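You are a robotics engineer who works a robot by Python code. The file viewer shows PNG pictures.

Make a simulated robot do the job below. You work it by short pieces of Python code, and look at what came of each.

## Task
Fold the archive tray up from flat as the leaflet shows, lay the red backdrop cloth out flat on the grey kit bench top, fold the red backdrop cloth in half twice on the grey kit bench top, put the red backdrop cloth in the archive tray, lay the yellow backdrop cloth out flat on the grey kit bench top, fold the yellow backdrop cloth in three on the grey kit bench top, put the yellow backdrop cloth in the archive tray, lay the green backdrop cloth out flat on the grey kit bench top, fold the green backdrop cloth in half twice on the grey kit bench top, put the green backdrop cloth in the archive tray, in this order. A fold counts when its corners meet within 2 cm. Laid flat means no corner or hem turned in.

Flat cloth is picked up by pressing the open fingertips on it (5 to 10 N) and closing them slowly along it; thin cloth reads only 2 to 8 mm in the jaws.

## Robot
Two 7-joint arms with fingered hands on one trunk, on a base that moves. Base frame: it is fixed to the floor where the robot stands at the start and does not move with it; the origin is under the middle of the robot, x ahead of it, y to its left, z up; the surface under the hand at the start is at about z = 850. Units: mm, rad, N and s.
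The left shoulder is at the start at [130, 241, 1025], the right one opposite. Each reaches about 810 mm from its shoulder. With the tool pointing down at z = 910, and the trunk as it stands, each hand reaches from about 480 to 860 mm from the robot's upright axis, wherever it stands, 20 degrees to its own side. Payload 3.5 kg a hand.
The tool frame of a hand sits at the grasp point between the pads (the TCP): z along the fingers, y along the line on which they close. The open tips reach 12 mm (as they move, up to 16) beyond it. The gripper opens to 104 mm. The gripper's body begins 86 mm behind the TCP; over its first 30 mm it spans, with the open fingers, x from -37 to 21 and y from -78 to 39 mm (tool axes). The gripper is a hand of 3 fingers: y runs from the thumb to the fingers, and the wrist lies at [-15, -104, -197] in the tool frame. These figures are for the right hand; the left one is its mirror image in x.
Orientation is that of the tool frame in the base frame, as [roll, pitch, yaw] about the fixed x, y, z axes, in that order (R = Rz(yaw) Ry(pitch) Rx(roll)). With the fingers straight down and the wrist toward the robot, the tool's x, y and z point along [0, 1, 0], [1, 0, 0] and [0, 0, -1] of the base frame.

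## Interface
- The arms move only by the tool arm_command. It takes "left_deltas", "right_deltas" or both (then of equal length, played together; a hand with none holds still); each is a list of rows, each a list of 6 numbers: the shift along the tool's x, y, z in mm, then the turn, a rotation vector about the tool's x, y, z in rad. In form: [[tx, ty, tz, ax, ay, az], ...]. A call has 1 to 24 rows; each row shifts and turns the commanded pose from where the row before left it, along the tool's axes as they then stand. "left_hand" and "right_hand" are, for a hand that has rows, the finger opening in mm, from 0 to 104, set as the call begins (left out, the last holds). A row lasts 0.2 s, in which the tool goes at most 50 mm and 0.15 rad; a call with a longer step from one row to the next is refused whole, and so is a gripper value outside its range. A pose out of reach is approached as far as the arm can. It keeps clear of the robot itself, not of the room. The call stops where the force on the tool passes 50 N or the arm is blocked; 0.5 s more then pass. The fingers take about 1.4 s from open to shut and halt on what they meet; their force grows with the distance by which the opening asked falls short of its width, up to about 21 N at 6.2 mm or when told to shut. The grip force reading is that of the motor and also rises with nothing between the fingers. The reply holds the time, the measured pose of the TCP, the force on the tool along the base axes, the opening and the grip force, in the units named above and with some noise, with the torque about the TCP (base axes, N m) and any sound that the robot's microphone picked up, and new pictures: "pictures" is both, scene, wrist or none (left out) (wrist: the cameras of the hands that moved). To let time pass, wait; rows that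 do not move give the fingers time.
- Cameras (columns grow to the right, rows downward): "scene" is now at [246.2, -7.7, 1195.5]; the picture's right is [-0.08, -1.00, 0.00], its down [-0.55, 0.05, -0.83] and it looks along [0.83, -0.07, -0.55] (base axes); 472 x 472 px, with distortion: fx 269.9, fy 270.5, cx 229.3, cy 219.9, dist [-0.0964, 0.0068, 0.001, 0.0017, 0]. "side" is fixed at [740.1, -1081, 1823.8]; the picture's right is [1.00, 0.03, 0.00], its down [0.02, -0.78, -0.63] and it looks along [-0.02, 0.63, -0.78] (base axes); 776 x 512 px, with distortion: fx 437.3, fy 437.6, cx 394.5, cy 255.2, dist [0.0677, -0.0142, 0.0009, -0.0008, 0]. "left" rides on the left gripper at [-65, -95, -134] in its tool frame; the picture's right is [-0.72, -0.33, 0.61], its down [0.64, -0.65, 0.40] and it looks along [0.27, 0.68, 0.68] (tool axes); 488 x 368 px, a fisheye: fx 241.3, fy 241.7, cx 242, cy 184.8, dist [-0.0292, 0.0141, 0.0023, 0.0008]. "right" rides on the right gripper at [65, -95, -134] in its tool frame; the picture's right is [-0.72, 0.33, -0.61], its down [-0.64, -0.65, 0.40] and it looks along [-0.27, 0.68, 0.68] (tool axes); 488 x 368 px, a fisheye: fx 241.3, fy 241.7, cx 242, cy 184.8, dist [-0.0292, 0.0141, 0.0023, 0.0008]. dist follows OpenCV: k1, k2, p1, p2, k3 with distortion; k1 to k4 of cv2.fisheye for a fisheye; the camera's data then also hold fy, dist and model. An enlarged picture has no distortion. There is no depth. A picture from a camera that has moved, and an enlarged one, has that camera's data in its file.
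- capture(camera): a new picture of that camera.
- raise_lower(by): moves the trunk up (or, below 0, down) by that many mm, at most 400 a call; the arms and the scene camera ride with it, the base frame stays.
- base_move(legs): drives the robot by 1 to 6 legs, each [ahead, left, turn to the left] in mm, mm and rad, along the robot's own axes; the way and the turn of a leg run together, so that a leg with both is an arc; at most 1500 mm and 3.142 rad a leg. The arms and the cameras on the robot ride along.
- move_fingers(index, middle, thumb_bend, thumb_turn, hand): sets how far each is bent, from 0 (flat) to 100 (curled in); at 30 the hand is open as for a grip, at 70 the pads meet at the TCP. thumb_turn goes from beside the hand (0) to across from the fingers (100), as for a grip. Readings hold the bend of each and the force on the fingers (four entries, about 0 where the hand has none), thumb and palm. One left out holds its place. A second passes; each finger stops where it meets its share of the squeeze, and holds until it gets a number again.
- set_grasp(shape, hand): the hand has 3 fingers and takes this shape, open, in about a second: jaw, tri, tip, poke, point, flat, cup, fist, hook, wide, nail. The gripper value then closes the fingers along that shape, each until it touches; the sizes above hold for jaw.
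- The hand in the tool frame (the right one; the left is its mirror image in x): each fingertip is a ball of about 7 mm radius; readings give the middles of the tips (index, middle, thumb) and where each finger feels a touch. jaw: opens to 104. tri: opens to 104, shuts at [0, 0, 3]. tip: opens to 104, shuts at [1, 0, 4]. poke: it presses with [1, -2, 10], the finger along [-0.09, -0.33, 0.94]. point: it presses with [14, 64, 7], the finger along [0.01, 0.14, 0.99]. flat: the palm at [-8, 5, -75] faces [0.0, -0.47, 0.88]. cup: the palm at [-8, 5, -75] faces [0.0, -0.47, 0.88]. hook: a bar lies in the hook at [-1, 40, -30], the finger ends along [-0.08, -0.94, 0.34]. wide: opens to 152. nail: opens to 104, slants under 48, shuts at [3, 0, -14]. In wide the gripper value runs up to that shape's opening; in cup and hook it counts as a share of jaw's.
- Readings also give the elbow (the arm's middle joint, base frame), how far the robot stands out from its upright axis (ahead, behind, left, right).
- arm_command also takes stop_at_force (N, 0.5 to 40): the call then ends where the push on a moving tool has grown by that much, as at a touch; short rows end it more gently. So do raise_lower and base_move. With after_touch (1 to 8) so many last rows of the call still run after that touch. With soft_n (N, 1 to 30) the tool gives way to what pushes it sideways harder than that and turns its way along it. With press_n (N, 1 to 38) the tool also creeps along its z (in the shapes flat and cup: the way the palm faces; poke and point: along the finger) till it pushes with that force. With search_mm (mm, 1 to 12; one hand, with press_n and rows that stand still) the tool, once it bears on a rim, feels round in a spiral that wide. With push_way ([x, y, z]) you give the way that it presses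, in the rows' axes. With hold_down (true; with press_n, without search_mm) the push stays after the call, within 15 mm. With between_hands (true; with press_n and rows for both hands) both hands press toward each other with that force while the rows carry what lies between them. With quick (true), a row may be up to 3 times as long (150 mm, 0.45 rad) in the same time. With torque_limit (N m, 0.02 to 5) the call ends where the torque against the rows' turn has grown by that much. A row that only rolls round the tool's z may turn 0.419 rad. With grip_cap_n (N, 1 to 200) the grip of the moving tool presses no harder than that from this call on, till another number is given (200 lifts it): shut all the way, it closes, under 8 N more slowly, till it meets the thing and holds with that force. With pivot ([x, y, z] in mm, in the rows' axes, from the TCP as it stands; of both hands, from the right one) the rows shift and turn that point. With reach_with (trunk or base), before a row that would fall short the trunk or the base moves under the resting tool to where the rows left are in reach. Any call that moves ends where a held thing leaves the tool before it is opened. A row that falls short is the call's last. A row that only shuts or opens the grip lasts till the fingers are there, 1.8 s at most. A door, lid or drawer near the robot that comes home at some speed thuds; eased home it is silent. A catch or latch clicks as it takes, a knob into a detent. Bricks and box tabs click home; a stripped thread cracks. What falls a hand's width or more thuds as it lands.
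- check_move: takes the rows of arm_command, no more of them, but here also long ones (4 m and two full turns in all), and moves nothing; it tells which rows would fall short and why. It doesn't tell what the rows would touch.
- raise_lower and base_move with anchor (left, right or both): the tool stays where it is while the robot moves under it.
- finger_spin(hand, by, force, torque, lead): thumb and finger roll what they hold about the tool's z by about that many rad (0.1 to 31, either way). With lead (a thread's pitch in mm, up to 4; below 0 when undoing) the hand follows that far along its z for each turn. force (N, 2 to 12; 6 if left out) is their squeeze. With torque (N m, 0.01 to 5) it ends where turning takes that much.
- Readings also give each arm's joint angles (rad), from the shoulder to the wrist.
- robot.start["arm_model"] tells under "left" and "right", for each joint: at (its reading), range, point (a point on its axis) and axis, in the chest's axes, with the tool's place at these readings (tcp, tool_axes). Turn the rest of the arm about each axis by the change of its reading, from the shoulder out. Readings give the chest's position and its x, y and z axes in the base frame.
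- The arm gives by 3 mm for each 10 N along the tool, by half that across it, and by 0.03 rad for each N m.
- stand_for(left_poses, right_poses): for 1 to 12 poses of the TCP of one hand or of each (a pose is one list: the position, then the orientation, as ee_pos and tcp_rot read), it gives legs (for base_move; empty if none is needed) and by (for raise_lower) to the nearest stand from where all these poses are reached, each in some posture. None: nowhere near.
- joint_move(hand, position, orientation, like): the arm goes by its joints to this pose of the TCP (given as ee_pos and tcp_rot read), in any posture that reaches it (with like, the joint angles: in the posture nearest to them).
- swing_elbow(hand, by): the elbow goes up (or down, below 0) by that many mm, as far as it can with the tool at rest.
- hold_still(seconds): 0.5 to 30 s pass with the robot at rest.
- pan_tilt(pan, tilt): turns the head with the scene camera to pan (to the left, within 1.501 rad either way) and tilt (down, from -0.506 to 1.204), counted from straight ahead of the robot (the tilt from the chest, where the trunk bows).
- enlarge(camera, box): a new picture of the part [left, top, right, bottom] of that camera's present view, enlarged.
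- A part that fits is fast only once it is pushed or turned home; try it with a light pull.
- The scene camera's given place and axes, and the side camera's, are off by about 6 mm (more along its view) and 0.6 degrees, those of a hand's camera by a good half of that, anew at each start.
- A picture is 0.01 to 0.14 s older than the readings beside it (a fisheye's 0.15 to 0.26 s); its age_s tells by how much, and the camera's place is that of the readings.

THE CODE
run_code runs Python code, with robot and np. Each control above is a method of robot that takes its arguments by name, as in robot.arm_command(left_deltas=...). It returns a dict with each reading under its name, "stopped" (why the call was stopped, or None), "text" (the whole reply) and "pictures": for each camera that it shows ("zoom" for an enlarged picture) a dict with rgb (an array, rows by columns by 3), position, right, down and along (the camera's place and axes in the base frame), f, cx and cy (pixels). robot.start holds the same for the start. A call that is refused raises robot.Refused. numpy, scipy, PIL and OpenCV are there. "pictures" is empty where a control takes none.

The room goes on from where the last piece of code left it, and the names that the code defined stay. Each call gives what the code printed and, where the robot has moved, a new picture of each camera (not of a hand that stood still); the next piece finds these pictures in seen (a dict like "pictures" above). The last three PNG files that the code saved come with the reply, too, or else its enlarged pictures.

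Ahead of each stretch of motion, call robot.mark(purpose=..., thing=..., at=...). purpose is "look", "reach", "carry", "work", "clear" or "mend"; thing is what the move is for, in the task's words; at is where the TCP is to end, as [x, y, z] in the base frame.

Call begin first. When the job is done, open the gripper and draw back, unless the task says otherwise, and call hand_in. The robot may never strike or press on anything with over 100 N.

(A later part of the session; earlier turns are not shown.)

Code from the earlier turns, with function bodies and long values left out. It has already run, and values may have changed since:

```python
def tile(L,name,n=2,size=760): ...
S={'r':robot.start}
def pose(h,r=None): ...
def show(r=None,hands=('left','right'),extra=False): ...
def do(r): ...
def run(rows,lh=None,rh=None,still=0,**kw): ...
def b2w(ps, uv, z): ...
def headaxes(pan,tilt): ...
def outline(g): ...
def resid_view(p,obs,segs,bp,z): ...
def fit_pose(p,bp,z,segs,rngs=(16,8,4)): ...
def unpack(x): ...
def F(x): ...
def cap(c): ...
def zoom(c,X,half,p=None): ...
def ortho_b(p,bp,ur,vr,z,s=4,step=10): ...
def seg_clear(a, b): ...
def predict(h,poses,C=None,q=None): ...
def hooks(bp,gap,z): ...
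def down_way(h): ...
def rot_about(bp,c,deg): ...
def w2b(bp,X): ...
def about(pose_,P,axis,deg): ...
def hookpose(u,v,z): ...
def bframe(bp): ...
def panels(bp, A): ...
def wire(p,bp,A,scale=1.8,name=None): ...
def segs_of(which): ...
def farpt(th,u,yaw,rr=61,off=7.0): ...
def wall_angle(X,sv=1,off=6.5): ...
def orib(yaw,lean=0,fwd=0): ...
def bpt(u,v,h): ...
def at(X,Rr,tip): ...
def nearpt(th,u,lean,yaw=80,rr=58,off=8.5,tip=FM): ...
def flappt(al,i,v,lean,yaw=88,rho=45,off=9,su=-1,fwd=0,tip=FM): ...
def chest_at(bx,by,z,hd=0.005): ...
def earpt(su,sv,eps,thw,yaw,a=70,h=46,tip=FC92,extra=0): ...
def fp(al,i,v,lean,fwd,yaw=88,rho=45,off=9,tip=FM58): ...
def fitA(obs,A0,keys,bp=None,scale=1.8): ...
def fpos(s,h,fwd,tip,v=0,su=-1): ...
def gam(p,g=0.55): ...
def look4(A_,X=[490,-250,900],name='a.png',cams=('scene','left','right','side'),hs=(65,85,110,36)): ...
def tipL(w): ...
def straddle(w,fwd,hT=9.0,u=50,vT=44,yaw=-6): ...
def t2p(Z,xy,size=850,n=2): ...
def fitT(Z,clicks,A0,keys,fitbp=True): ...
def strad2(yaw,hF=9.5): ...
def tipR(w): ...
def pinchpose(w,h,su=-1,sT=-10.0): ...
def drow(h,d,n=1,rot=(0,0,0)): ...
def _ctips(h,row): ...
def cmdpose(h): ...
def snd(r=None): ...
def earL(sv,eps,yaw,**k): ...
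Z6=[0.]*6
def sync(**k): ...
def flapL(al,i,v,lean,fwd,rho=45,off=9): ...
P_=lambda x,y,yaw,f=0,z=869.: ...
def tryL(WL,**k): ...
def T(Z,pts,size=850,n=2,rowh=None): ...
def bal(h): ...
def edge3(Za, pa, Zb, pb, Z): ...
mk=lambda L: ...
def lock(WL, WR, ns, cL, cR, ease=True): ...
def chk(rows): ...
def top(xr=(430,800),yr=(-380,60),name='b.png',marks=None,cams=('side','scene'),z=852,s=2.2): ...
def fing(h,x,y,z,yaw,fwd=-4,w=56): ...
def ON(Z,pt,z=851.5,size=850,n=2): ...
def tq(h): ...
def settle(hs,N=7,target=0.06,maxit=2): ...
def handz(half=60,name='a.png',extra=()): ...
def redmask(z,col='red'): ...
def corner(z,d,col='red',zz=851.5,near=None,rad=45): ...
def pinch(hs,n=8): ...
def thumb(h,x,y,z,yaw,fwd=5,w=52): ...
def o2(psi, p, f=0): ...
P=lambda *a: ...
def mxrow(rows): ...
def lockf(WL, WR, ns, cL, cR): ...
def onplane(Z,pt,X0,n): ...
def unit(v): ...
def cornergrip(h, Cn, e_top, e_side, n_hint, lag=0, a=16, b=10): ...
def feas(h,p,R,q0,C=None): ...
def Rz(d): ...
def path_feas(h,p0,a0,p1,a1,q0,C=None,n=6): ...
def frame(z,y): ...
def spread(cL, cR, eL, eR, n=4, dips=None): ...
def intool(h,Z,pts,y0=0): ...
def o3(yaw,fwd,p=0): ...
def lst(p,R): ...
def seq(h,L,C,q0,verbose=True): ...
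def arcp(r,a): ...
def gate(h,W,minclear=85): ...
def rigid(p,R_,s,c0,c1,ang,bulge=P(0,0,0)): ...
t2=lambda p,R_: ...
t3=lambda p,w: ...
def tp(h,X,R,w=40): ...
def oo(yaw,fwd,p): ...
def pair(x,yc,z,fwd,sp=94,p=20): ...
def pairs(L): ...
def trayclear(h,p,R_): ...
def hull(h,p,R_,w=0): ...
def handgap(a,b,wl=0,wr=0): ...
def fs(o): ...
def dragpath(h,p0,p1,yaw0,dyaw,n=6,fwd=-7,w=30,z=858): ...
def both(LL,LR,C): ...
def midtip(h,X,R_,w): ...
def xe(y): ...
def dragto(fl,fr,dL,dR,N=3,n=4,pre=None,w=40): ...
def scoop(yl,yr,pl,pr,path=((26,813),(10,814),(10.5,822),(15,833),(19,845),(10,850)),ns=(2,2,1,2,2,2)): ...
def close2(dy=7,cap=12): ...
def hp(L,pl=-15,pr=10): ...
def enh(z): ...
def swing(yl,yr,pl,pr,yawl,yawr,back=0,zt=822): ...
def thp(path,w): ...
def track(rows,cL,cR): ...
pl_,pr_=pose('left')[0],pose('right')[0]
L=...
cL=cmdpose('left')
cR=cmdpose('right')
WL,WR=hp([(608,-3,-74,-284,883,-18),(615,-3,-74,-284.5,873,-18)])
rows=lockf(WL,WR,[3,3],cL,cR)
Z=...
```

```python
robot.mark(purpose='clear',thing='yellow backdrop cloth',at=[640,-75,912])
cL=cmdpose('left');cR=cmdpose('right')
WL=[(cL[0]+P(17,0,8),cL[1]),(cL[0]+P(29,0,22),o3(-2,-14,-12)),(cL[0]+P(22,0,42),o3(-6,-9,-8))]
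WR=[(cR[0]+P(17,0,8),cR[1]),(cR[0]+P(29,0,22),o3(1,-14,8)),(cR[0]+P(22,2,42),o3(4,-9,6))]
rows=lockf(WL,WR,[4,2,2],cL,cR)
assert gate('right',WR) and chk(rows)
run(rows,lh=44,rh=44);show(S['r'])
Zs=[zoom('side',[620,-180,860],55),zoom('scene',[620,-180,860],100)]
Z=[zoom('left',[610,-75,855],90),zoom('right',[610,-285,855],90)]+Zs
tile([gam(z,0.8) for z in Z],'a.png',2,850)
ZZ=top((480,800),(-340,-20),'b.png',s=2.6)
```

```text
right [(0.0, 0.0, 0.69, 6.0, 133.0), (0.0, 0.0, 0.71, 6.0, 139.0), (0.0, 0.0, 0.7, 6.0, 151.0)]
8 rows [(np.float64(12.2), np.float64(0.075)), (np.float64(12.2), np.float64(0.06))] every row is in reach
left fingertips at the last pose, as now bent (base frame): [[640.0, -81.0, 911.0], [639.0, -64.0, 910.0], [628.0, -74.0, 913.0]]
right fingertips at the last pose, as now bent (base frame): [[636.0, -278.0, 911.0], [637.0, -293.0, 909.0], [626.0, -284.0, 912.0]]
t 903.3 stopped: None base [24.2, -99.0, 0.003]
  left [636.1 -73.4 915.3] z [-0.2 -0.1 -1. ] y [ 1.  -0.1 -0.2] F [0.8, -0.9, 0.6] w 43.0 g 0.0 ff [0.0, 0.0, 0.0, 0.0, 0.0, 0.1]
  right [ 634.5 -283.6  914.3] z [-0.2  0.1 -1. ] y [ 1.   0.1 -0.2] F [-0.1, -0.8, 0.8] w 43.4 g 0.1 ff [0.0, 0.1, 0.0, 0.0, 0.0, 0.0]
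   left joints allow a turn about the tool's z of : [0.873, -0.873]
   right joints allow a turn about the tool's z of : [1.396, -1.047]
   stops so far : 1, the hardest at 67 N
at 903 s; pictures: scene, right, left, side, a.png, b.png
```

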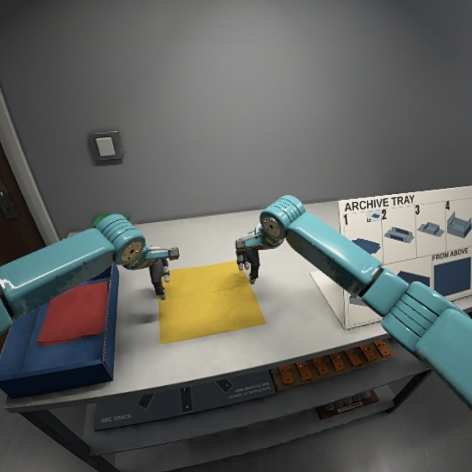

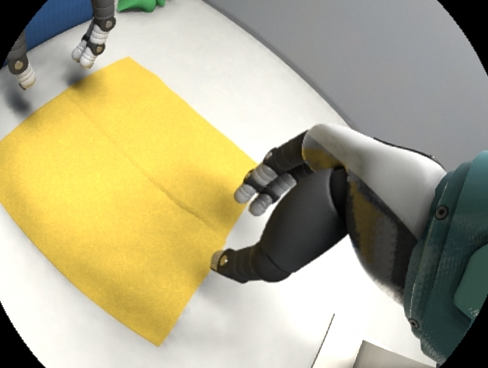

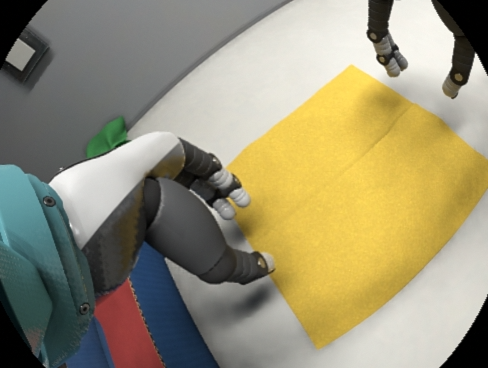

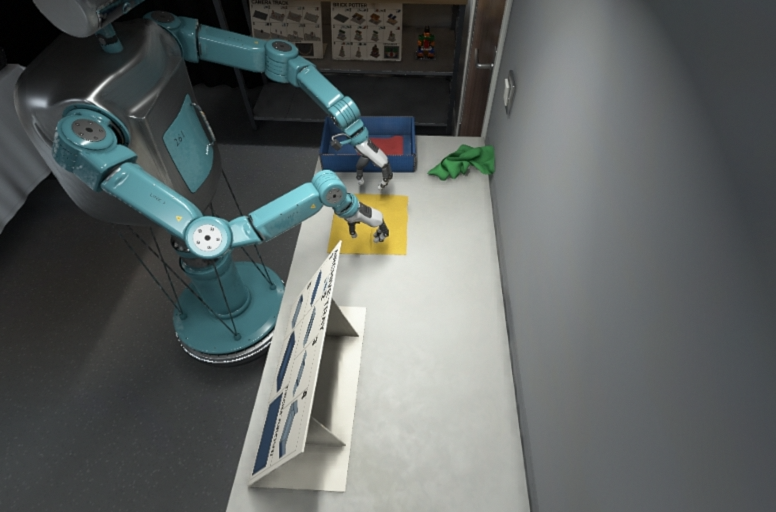

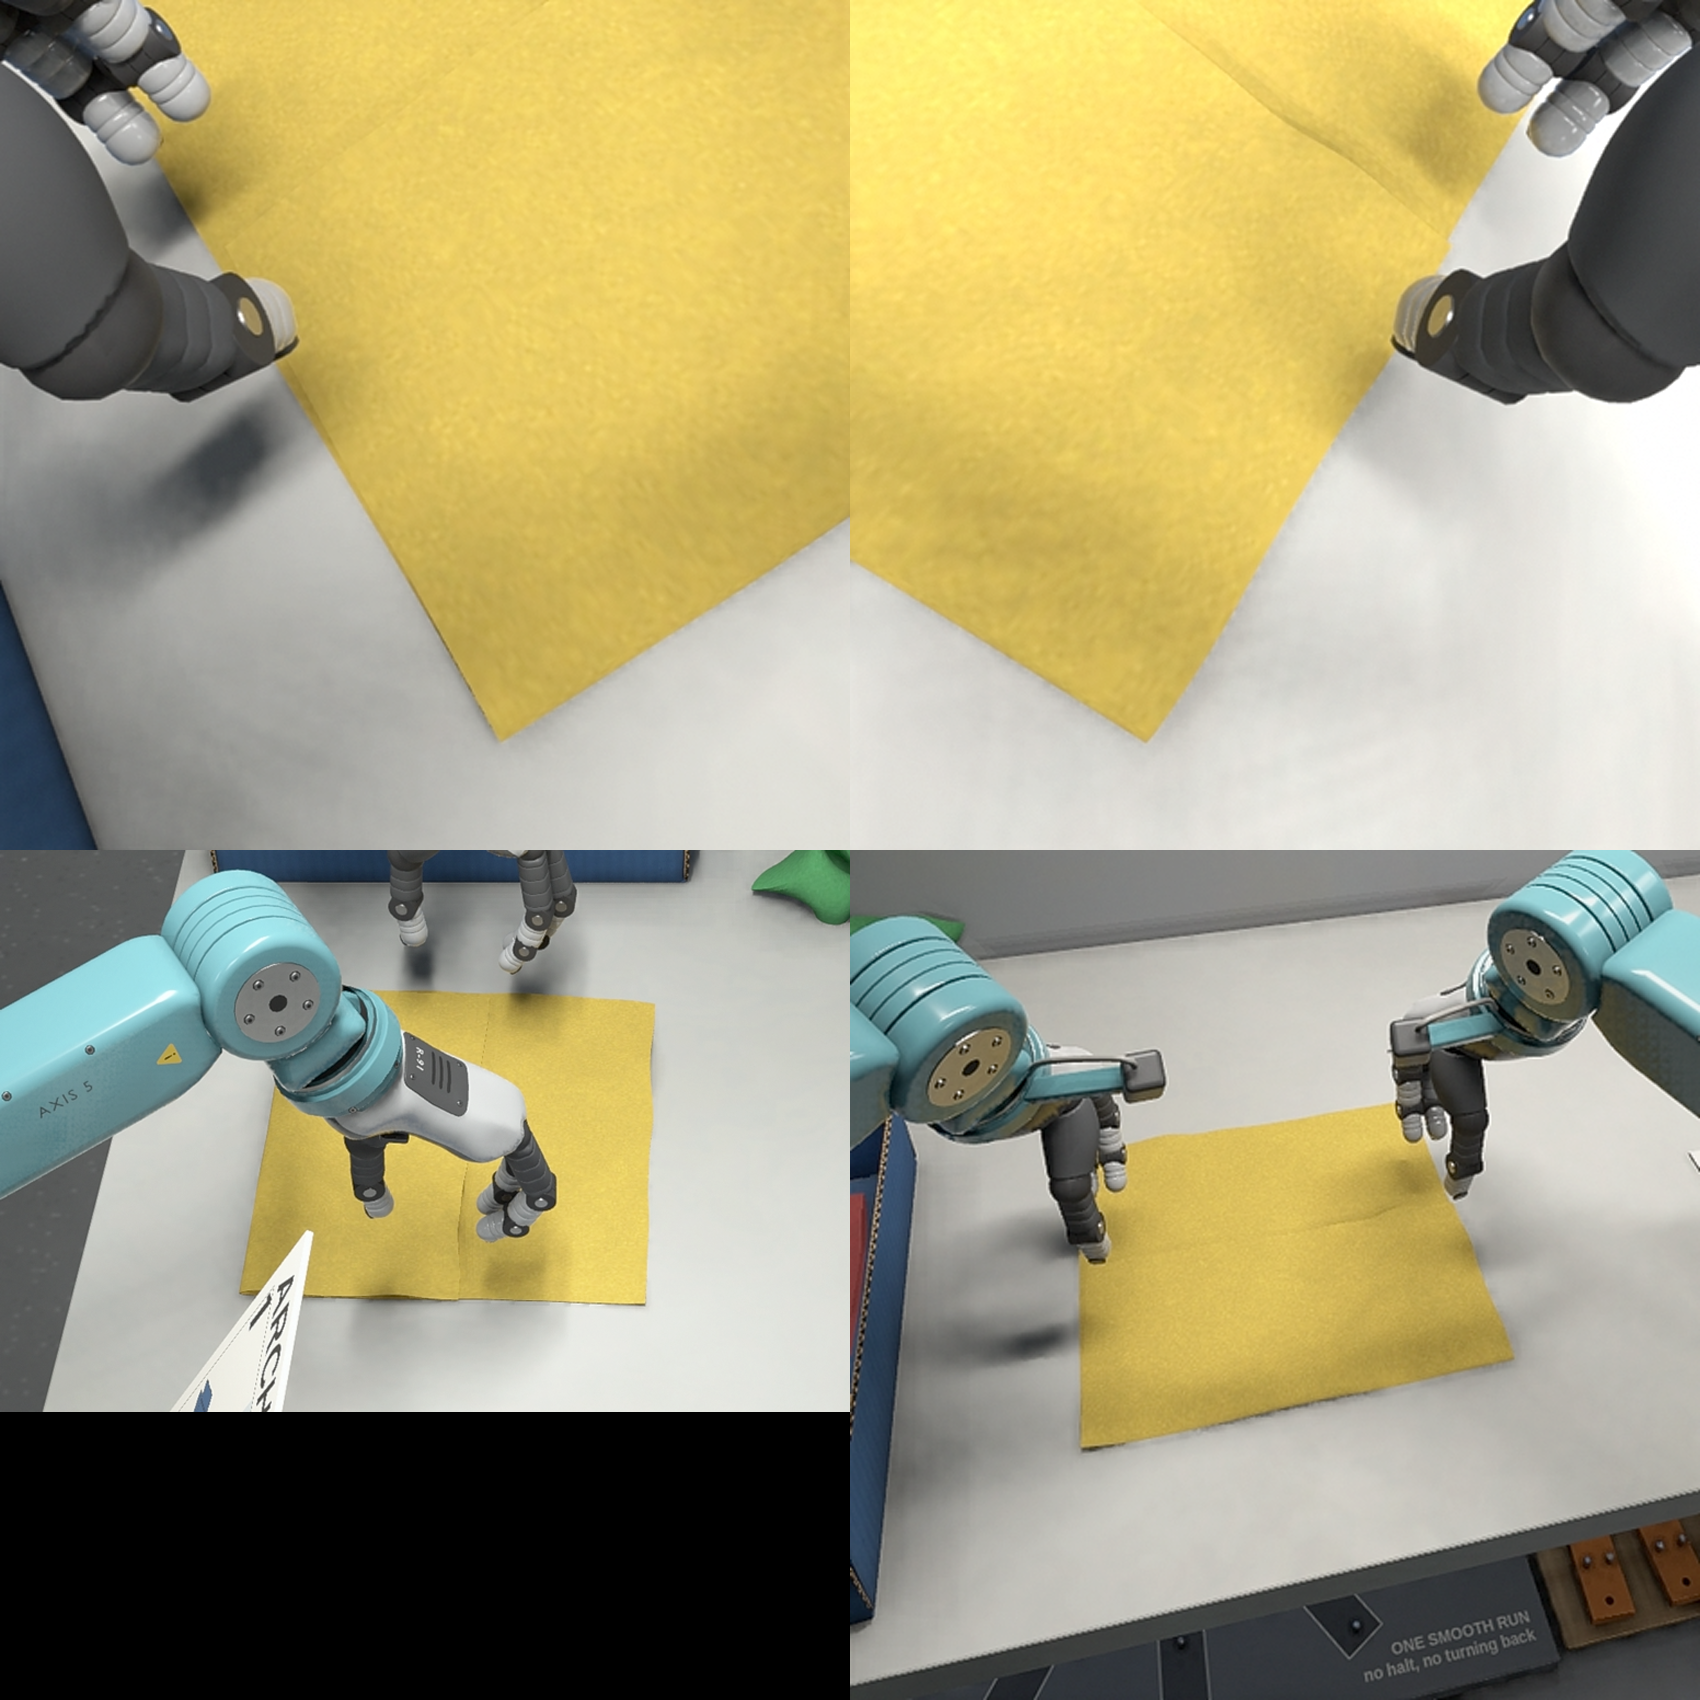

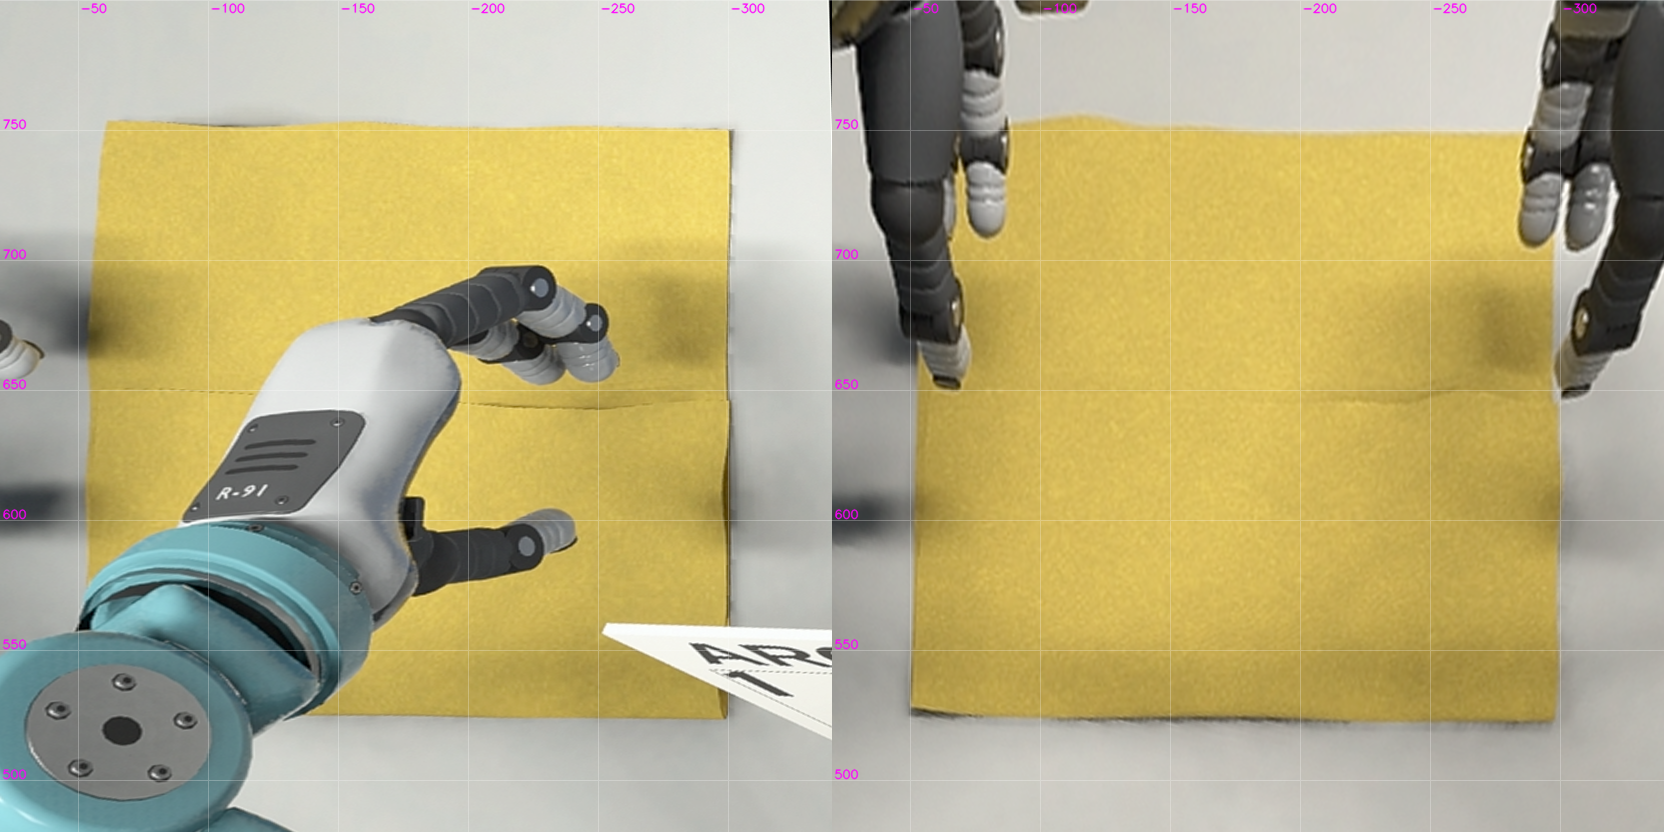

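```python
fl=fing('left',579,-80,863,-20,-4,72);fr=fing('right',576,-272,863,12,-4,72)
pre=([(fl[0]+P(16,0,18),fl[1])],[(fr[0]+P(16,0,18),fr[1])],[4])
robot.mark(purpose='work',thing='yellow backdrop cloth',at=[415,-66,866])
dragto(fl,fr,[-122,2,0],[-124,2,0],N=5,n=18,pre=pre,w=72)
Z=[zoom('side',P(480,-172,850),50),zoom('side',P(440,-285,852),20),zoom('left',P(420,-90,850),90),zoom('right',P(415,-265,850),90)]
tile([gam(z,0.8) for z in Z],'a.png',2,850)
ZZ=top((370,680),(-340,-20),s=2.6)
```

```text
right [(0.0, 0.0, 0.7, 6.0, 181.0), (0.0, 0.0, 0.71, 4.0, 182.0)]
7 rows [(np.float64(29.3), np.float64(0.116)), (np.float64(29.4), np.float64(0.077))] every row is in reach
left fingertips at the last pose, as now bent (base frame): [[562.0, -84.0, 864.0], [568.0, -68.0, 864.0], [509.0, -58.0, 869.0]]
right fingertips at the last pose, as now bent (base frame): [[561.0, -266.0, 864.0], [564.0, -283.0, 864.0], [504.0, -284.0, 869.0]]
[array([-0.4,  1.7,  6.6]), array([ 0.3, -0.5,  5.2])] [array([537.1, -69.5, 864.9]), array([ 534.1, -278.5,  864.9])]
t 911.1 stopped: None base [24.2, -99.0, 0.003]
  left [414.9 -66.8 865.6] z [-0.1  0.  -1. ] y [ 0.9 -0.3 -0.1] F [1.2, -0.1, 4.6] w 71.8 g 0.1 ff [0.1, 0.0, 0.0, 0.1, 0.1, 0.0]
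  right [ 411.5 -276.7  865.4] z [-0.1 -0.  -1. ] y [ 1.   0.2 -0.1] F [1.2, -0.7, 3.2] w 69.9 g 0.0 ff [0.1, 0.1, 0.0, 0.1, 0.0, 0.0]
   left joints allow a turn about the tool's z of : [1.047, -1.92]
   right joints allow a turn about the tool's z of : [1.222, -4.014]
   stops so far : 1, the hardest at 67 N
at 912 s; pictures: scene, right, left, side, a.png, b.png
```

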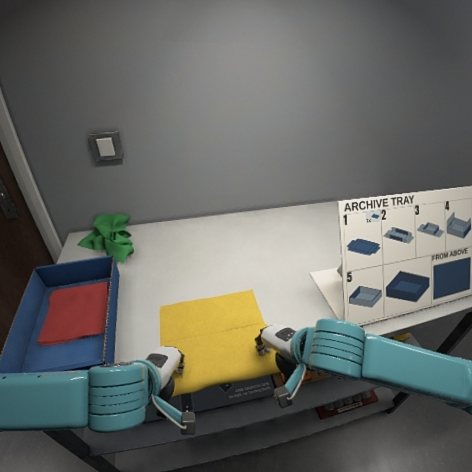

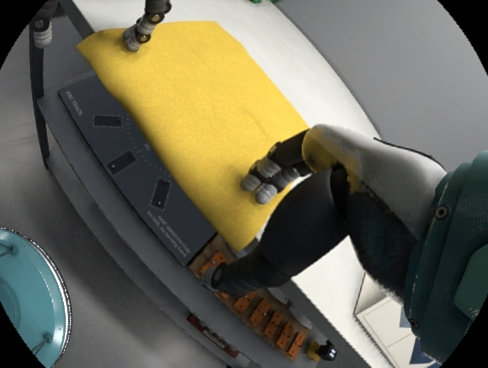

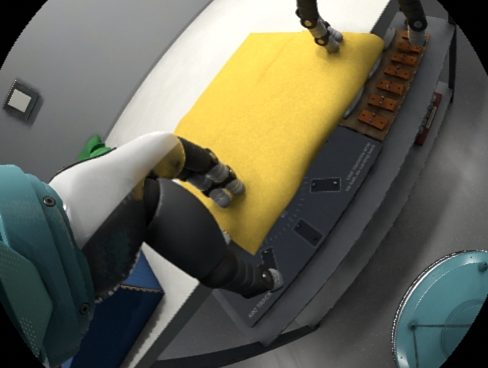

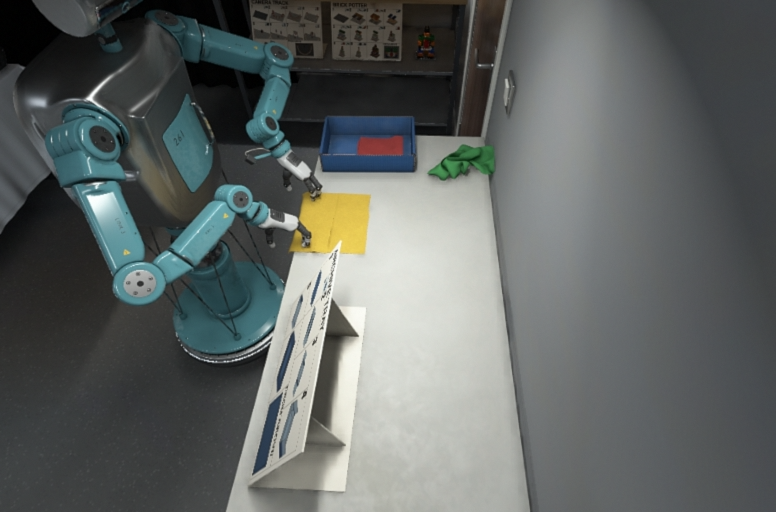

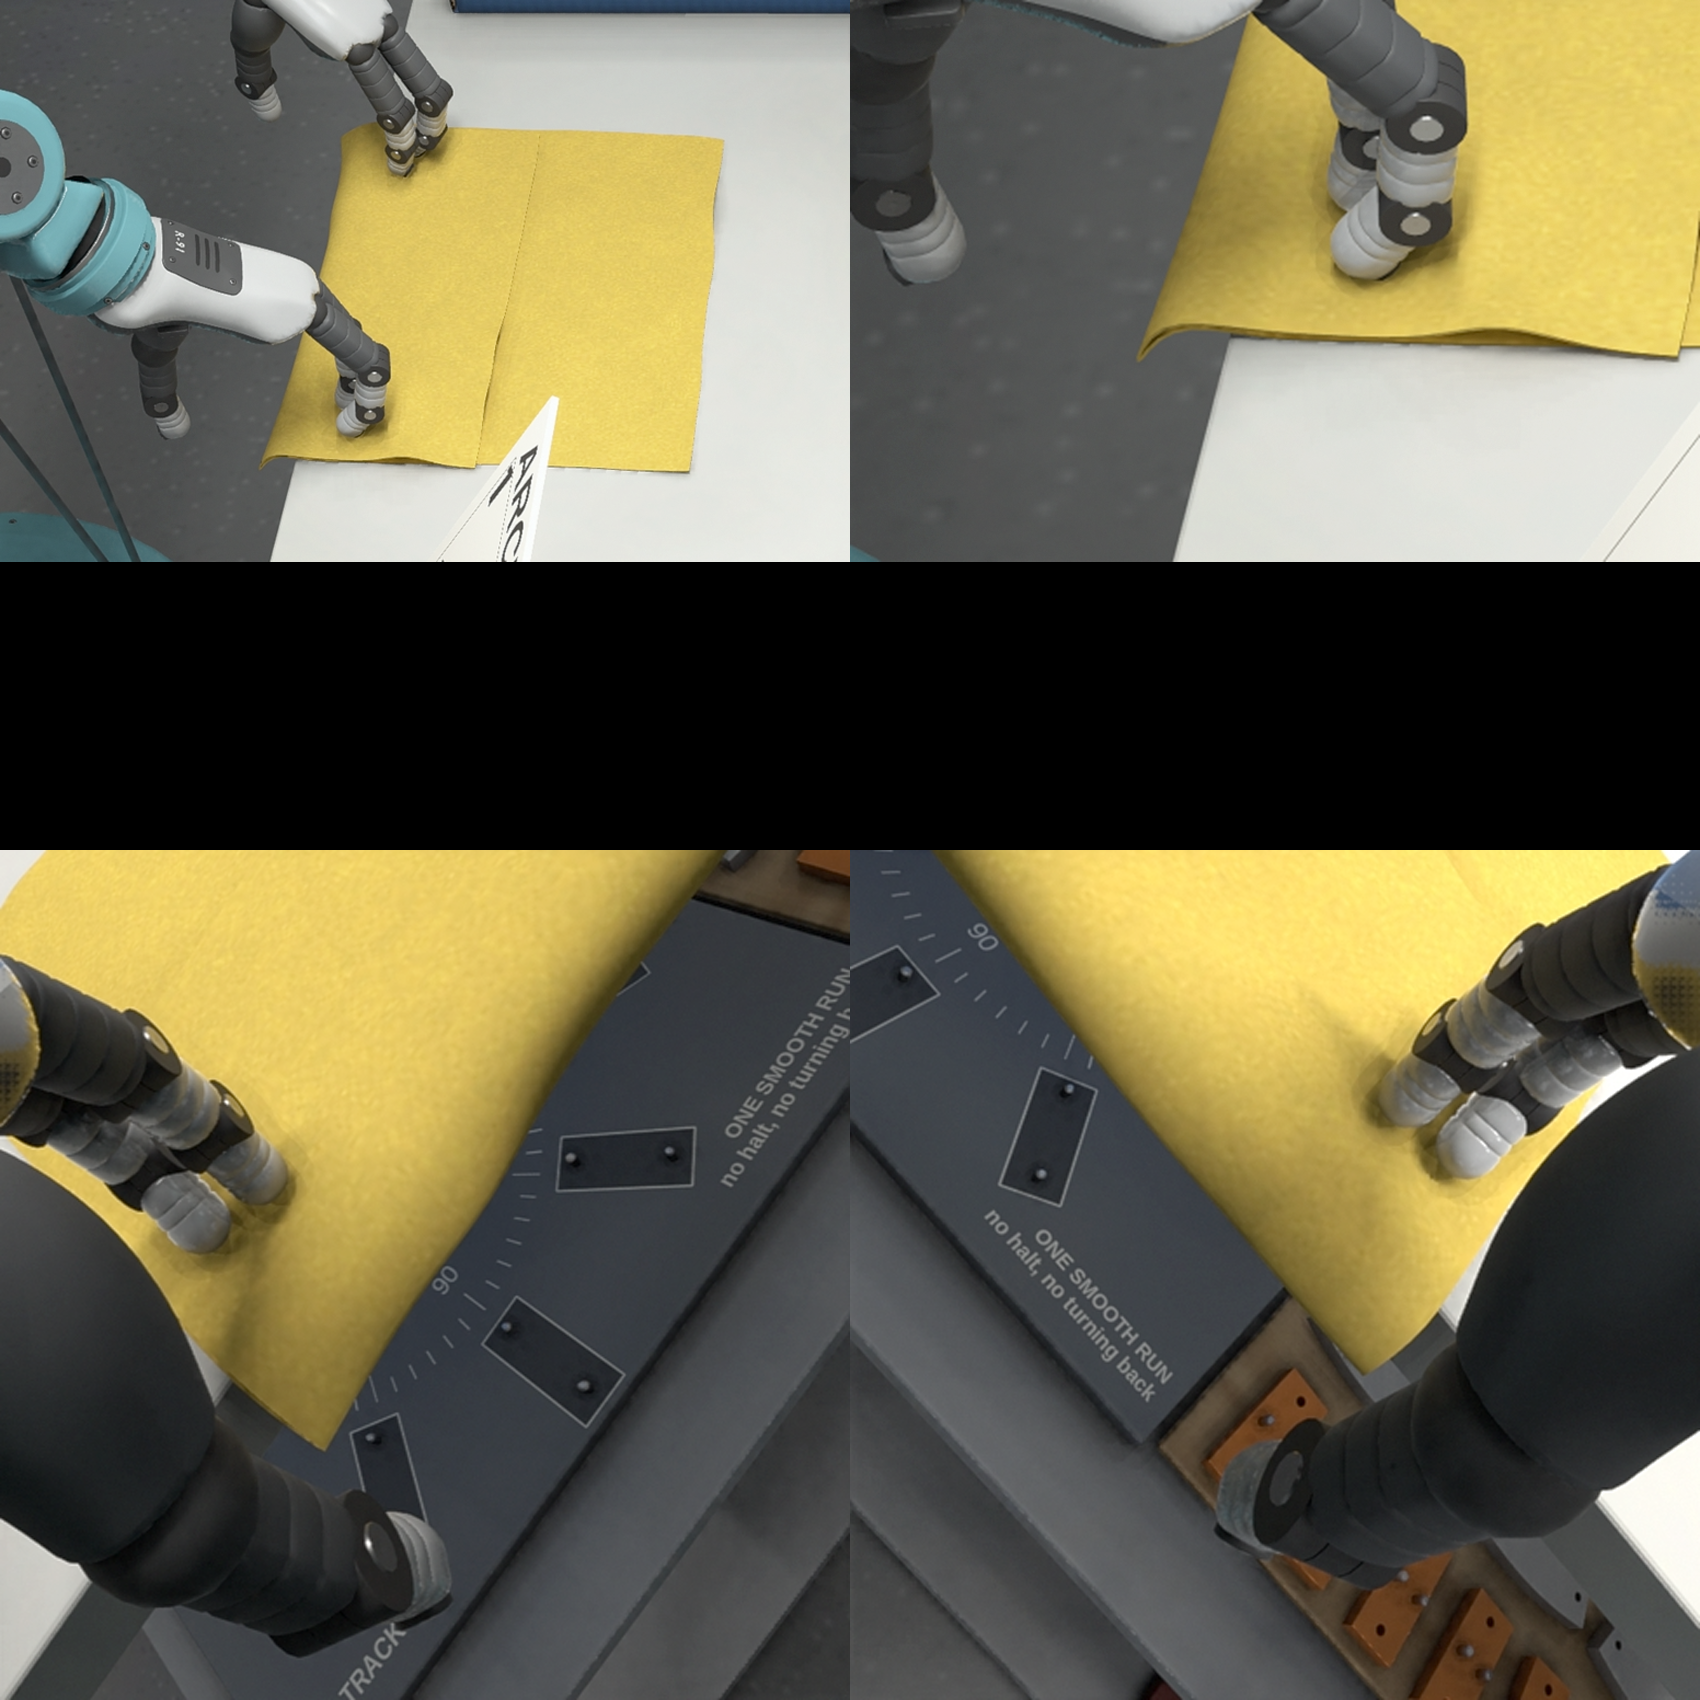

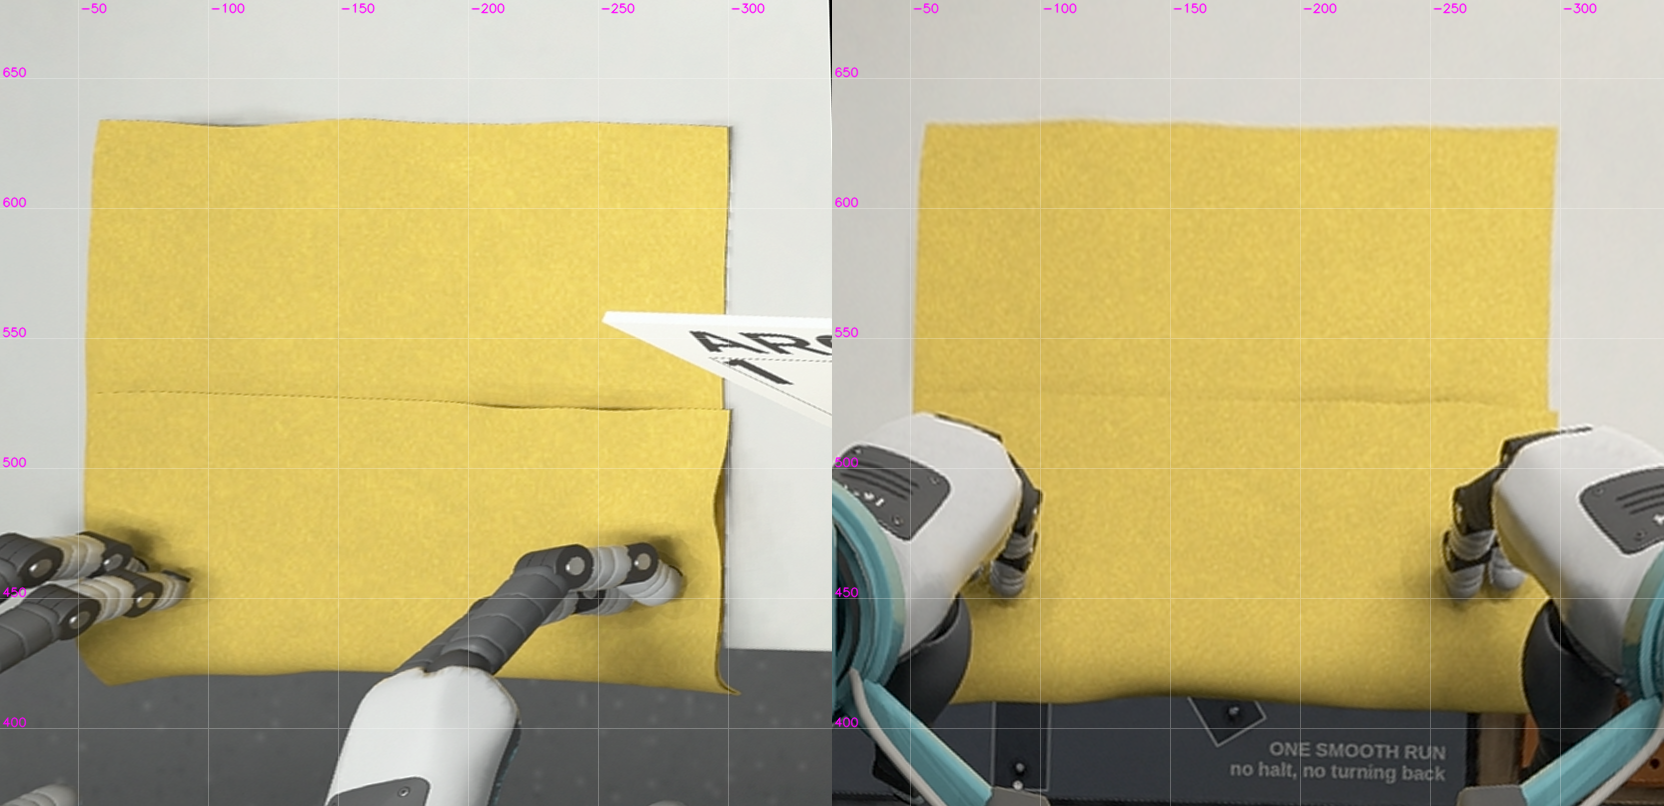

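```python
yl,yr,pl,pr=-75,-276,-15,10
robot.mark(purpose='reach',thing='yellow backdrop cloth',at=[429,yl,869])
swing(yl,yr,pl,pr,-20,12,zt=820)
Z=[zoom('side',P(430,-285,845),20),zoom('scene',P(430,-172,845),100),zoom('right',P(425,-70,835),26),zoom('left',P(420,-280,835),26)]
tile([gam(z,0.6) for z in Z],'a.png',2,850)
ZZ=top((370,680),(-340,-20),s=2.6)
```

```text
right [(0.0, 0.0, 0.19, 4.0, 205.0), (0.0, 0.0, 0.17, 4.0, 210.0), (0.0, 0.0, 0.67, 4.0, 209.0)]
12 rows [(np.float64(12.2), np.float64(0.146)), (np.float64(12.2), np.float64(0.141))] every row is in reach
left fingertips at the last pose, as now bent (base frame): [[417.0, -81.0, 881.0], [421.0, -65.0, 878.0], [373.0, -75.0, 806.0]]
right fingertips at the last pose, as now bent (base frame): [[412.0, -270.0, 881.0], [415.0, -287.0, 879.0], [368.0, -276.0, 805.0]]
t 914.6 stopped: None base [24.1, -99.0, 0.003]
  left [392.8 -75.1 844.8] z [ 0.8 -0.3 -0.5] y [ 0.5 -0.   0.9] F [0.1, -0.6, 0.2] w 40.1 g 0.1 ff [0.0, 0.0, 0.1, 0.1, 0.0, 0.0]
  right [ 387.3 -275.5  845.8] z [ 0.8  0.2 -0.5] y [ 0.5 -0.   0.9] F [-0.1, 0.9, -0.3] w 40.3 g 0.1 ff [0.1, 0.0, 0.0, 0.0, 0.0, 0.0]
   left joints allow a turn about the tool's z of : [4.887, -1.745]
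   right joints allow a turn about the tool's z of : [2.269, -3.316]
   stops so far : 1, the hardest at 67 N
at 915 s; pictures: scene, right, left, side, a.png, b.png
```

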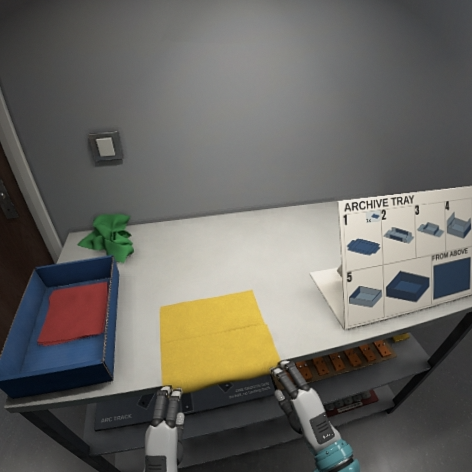

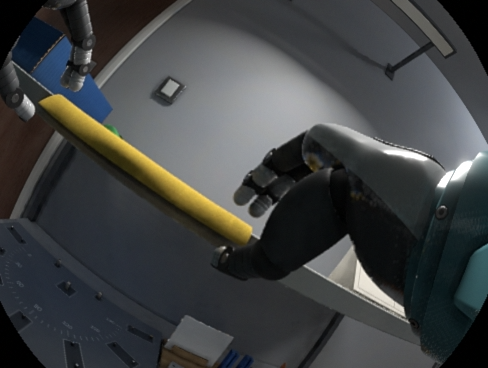

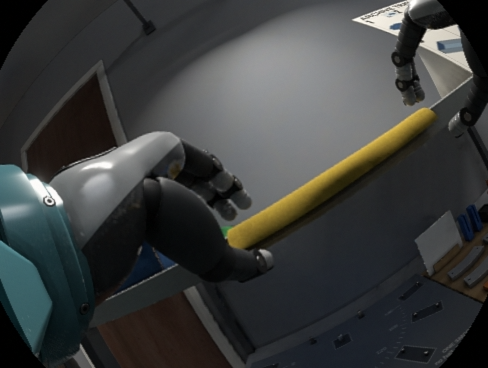

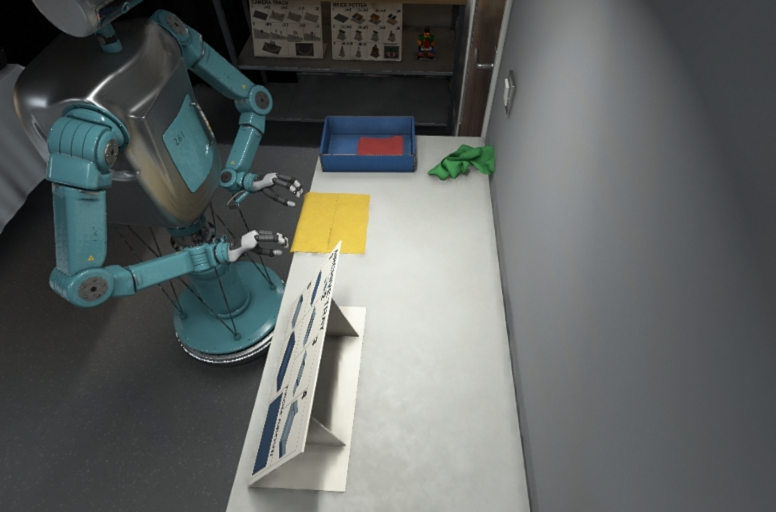

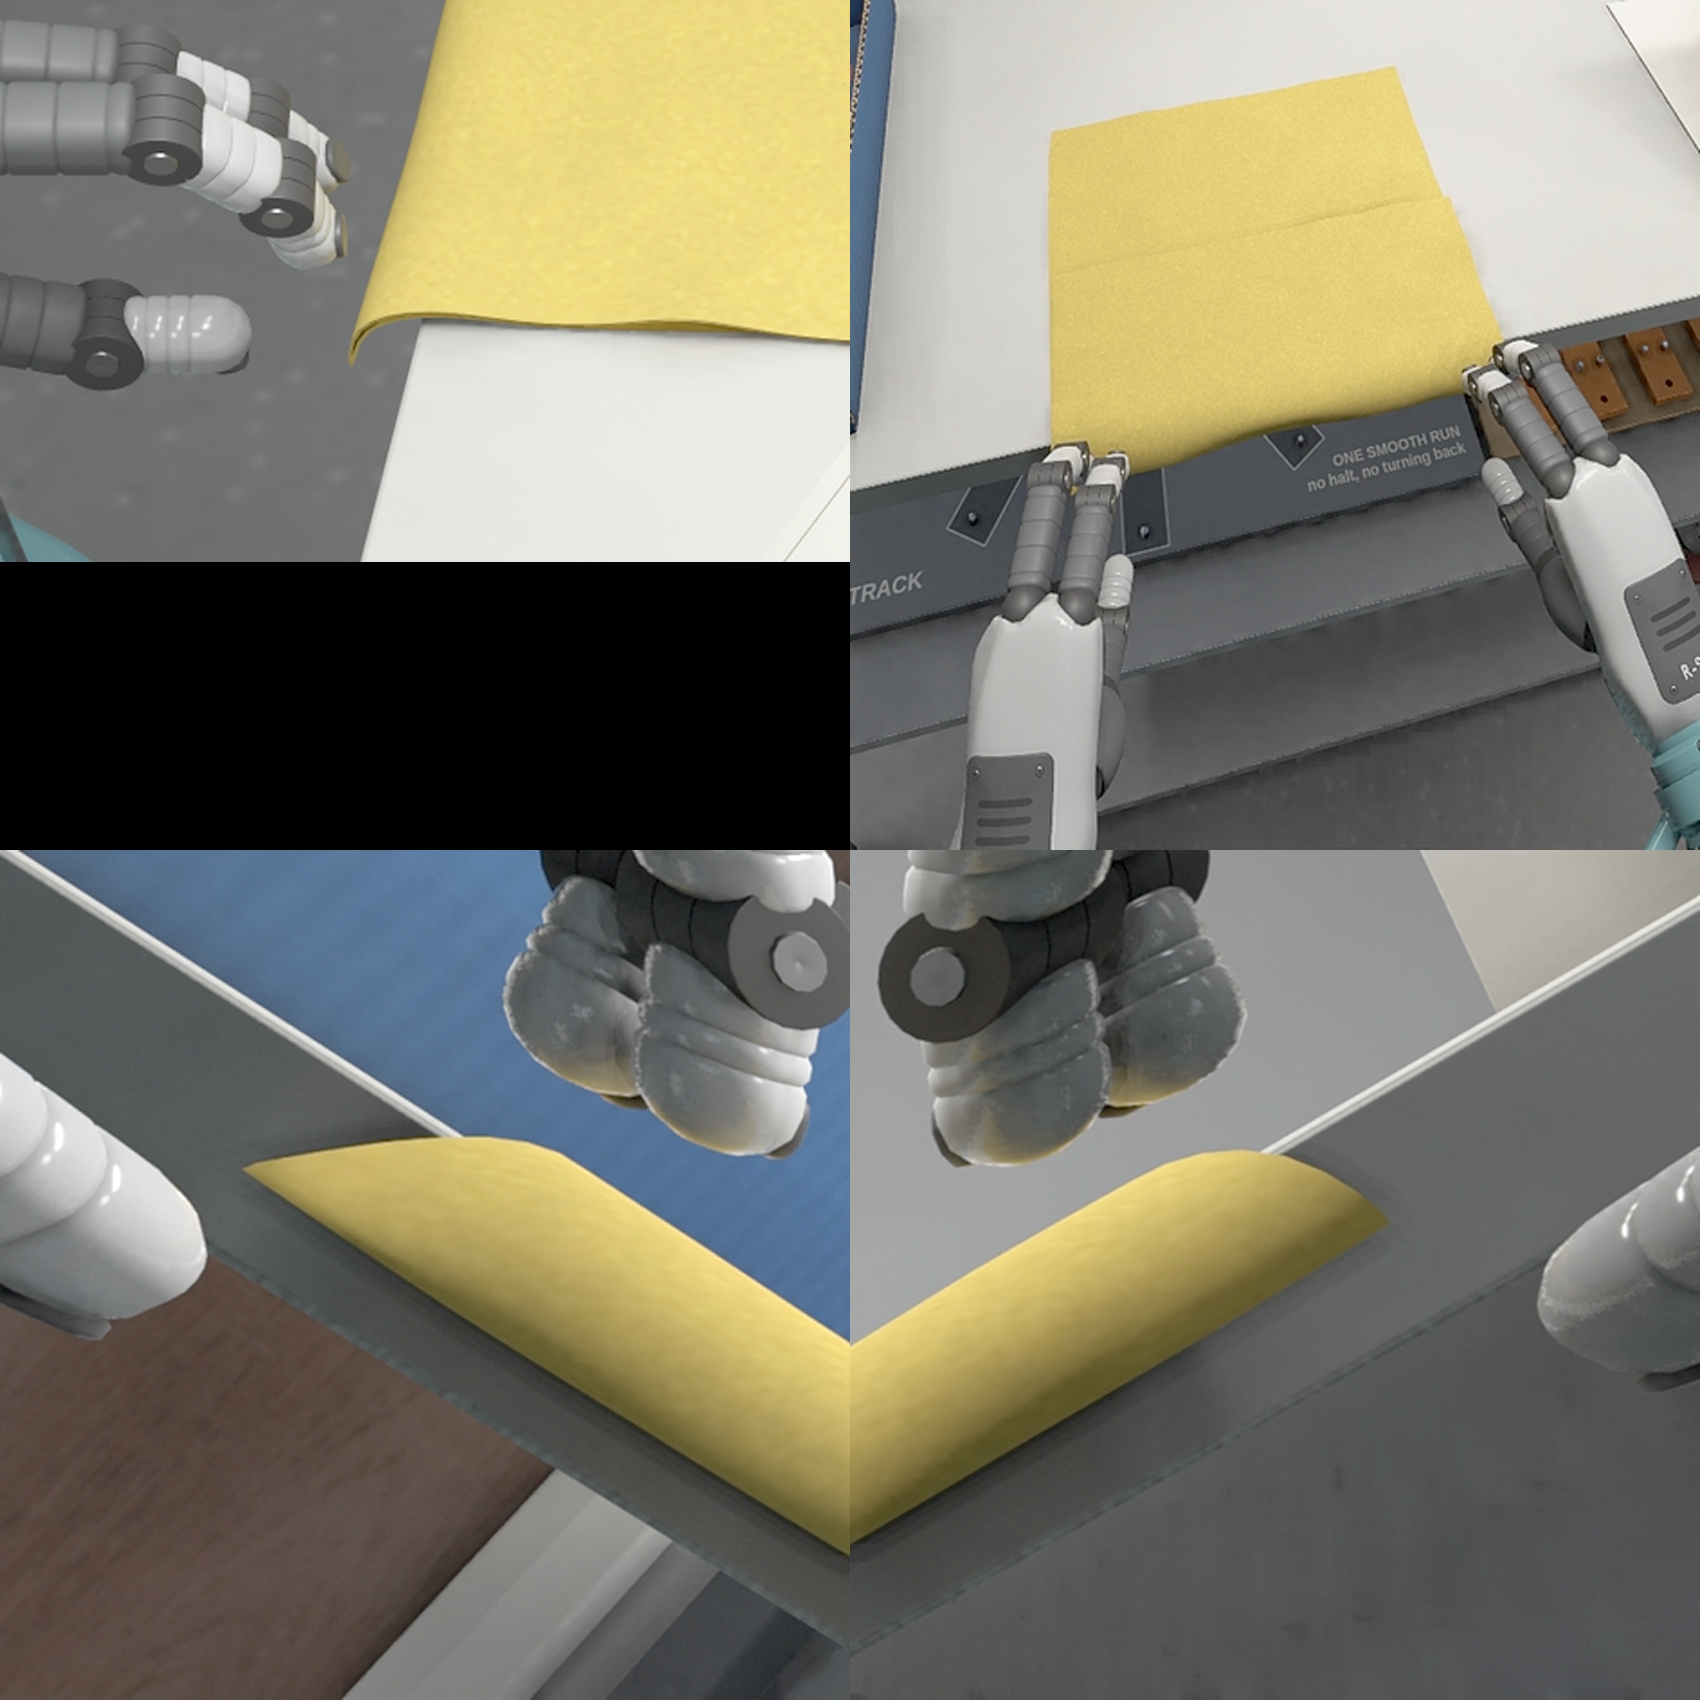

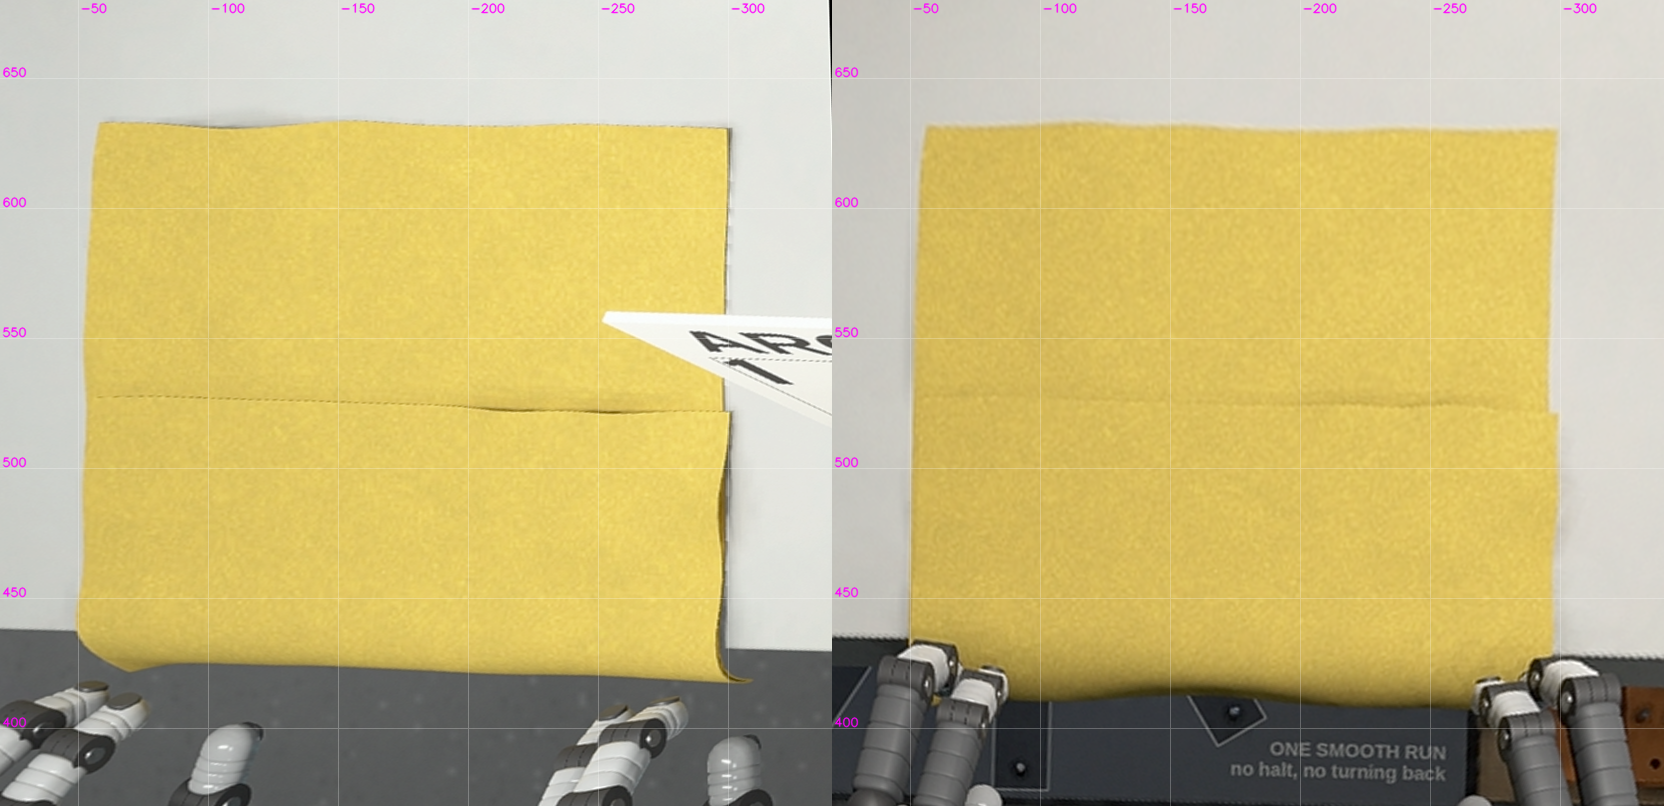

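```python
scoop(yl,yr,pl,pr,path=((28,819),(9.5,820),(9.5,828),(13,838),(16,846),(13,852)),ns=(2,2,1,2,1,1))
Z=[zoom('side',P(425,-285,855),18),zoom('side',P(430,-68,855),18),zoom('left',P(420,-276,855),30),zoom('right',P(425,-75,855),30)]
tile([gam(z,0.7) for z in Z],'a.png',2,850)
```

```text
9 rows [(np.float64(14.3), np.float64(0.0)), (np.float64(13.7), np.float64(0.0))] every row is in reach
left fingertips at the last pose, as now bent (base frame): [[449.0, -82.0, 898.0], [454.0, -66.0, 897.0], [422.0, -76.0, 851.0]]
right fingertips at the last pose, as now bent (base frame): [[445.0, -270.0, 898.0], [447.0, -286.0, 897.0], [416.0, -276.0, 851.0]]
t 918.1 stopped: None base [24.2, -99.0, 0.003]
  left [433.9 -75.3 877.1] z [ 0.8 -0.3 -0.5] y [ 0.5 -0.   0.8] F [0.3, -0.3, 0.0] w 40.1 g 0.0 ff [0.1, 0.1, 0.0, 0.1, 0.0, 0.1]
  right [ 428.4 -275.1  876.2] z [ 0.8  0.2 -0.5] y [ 0.5 -0.   0.8] F [0.6, 1.0, 0.1] w 40.3 g 0.0 ff [0.0, 0.0, 0.0, 0.0, 0.1, 0.1]
   left joints allow a turn about the tool's z of : [5.061, -2.094]
   right joints allow a turn about the tool's z of : [1.745, -4.712]
   stops so far : 1, the hardest at 67 N
at 918 s; pictures: scene, right, left, side, a.png
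```

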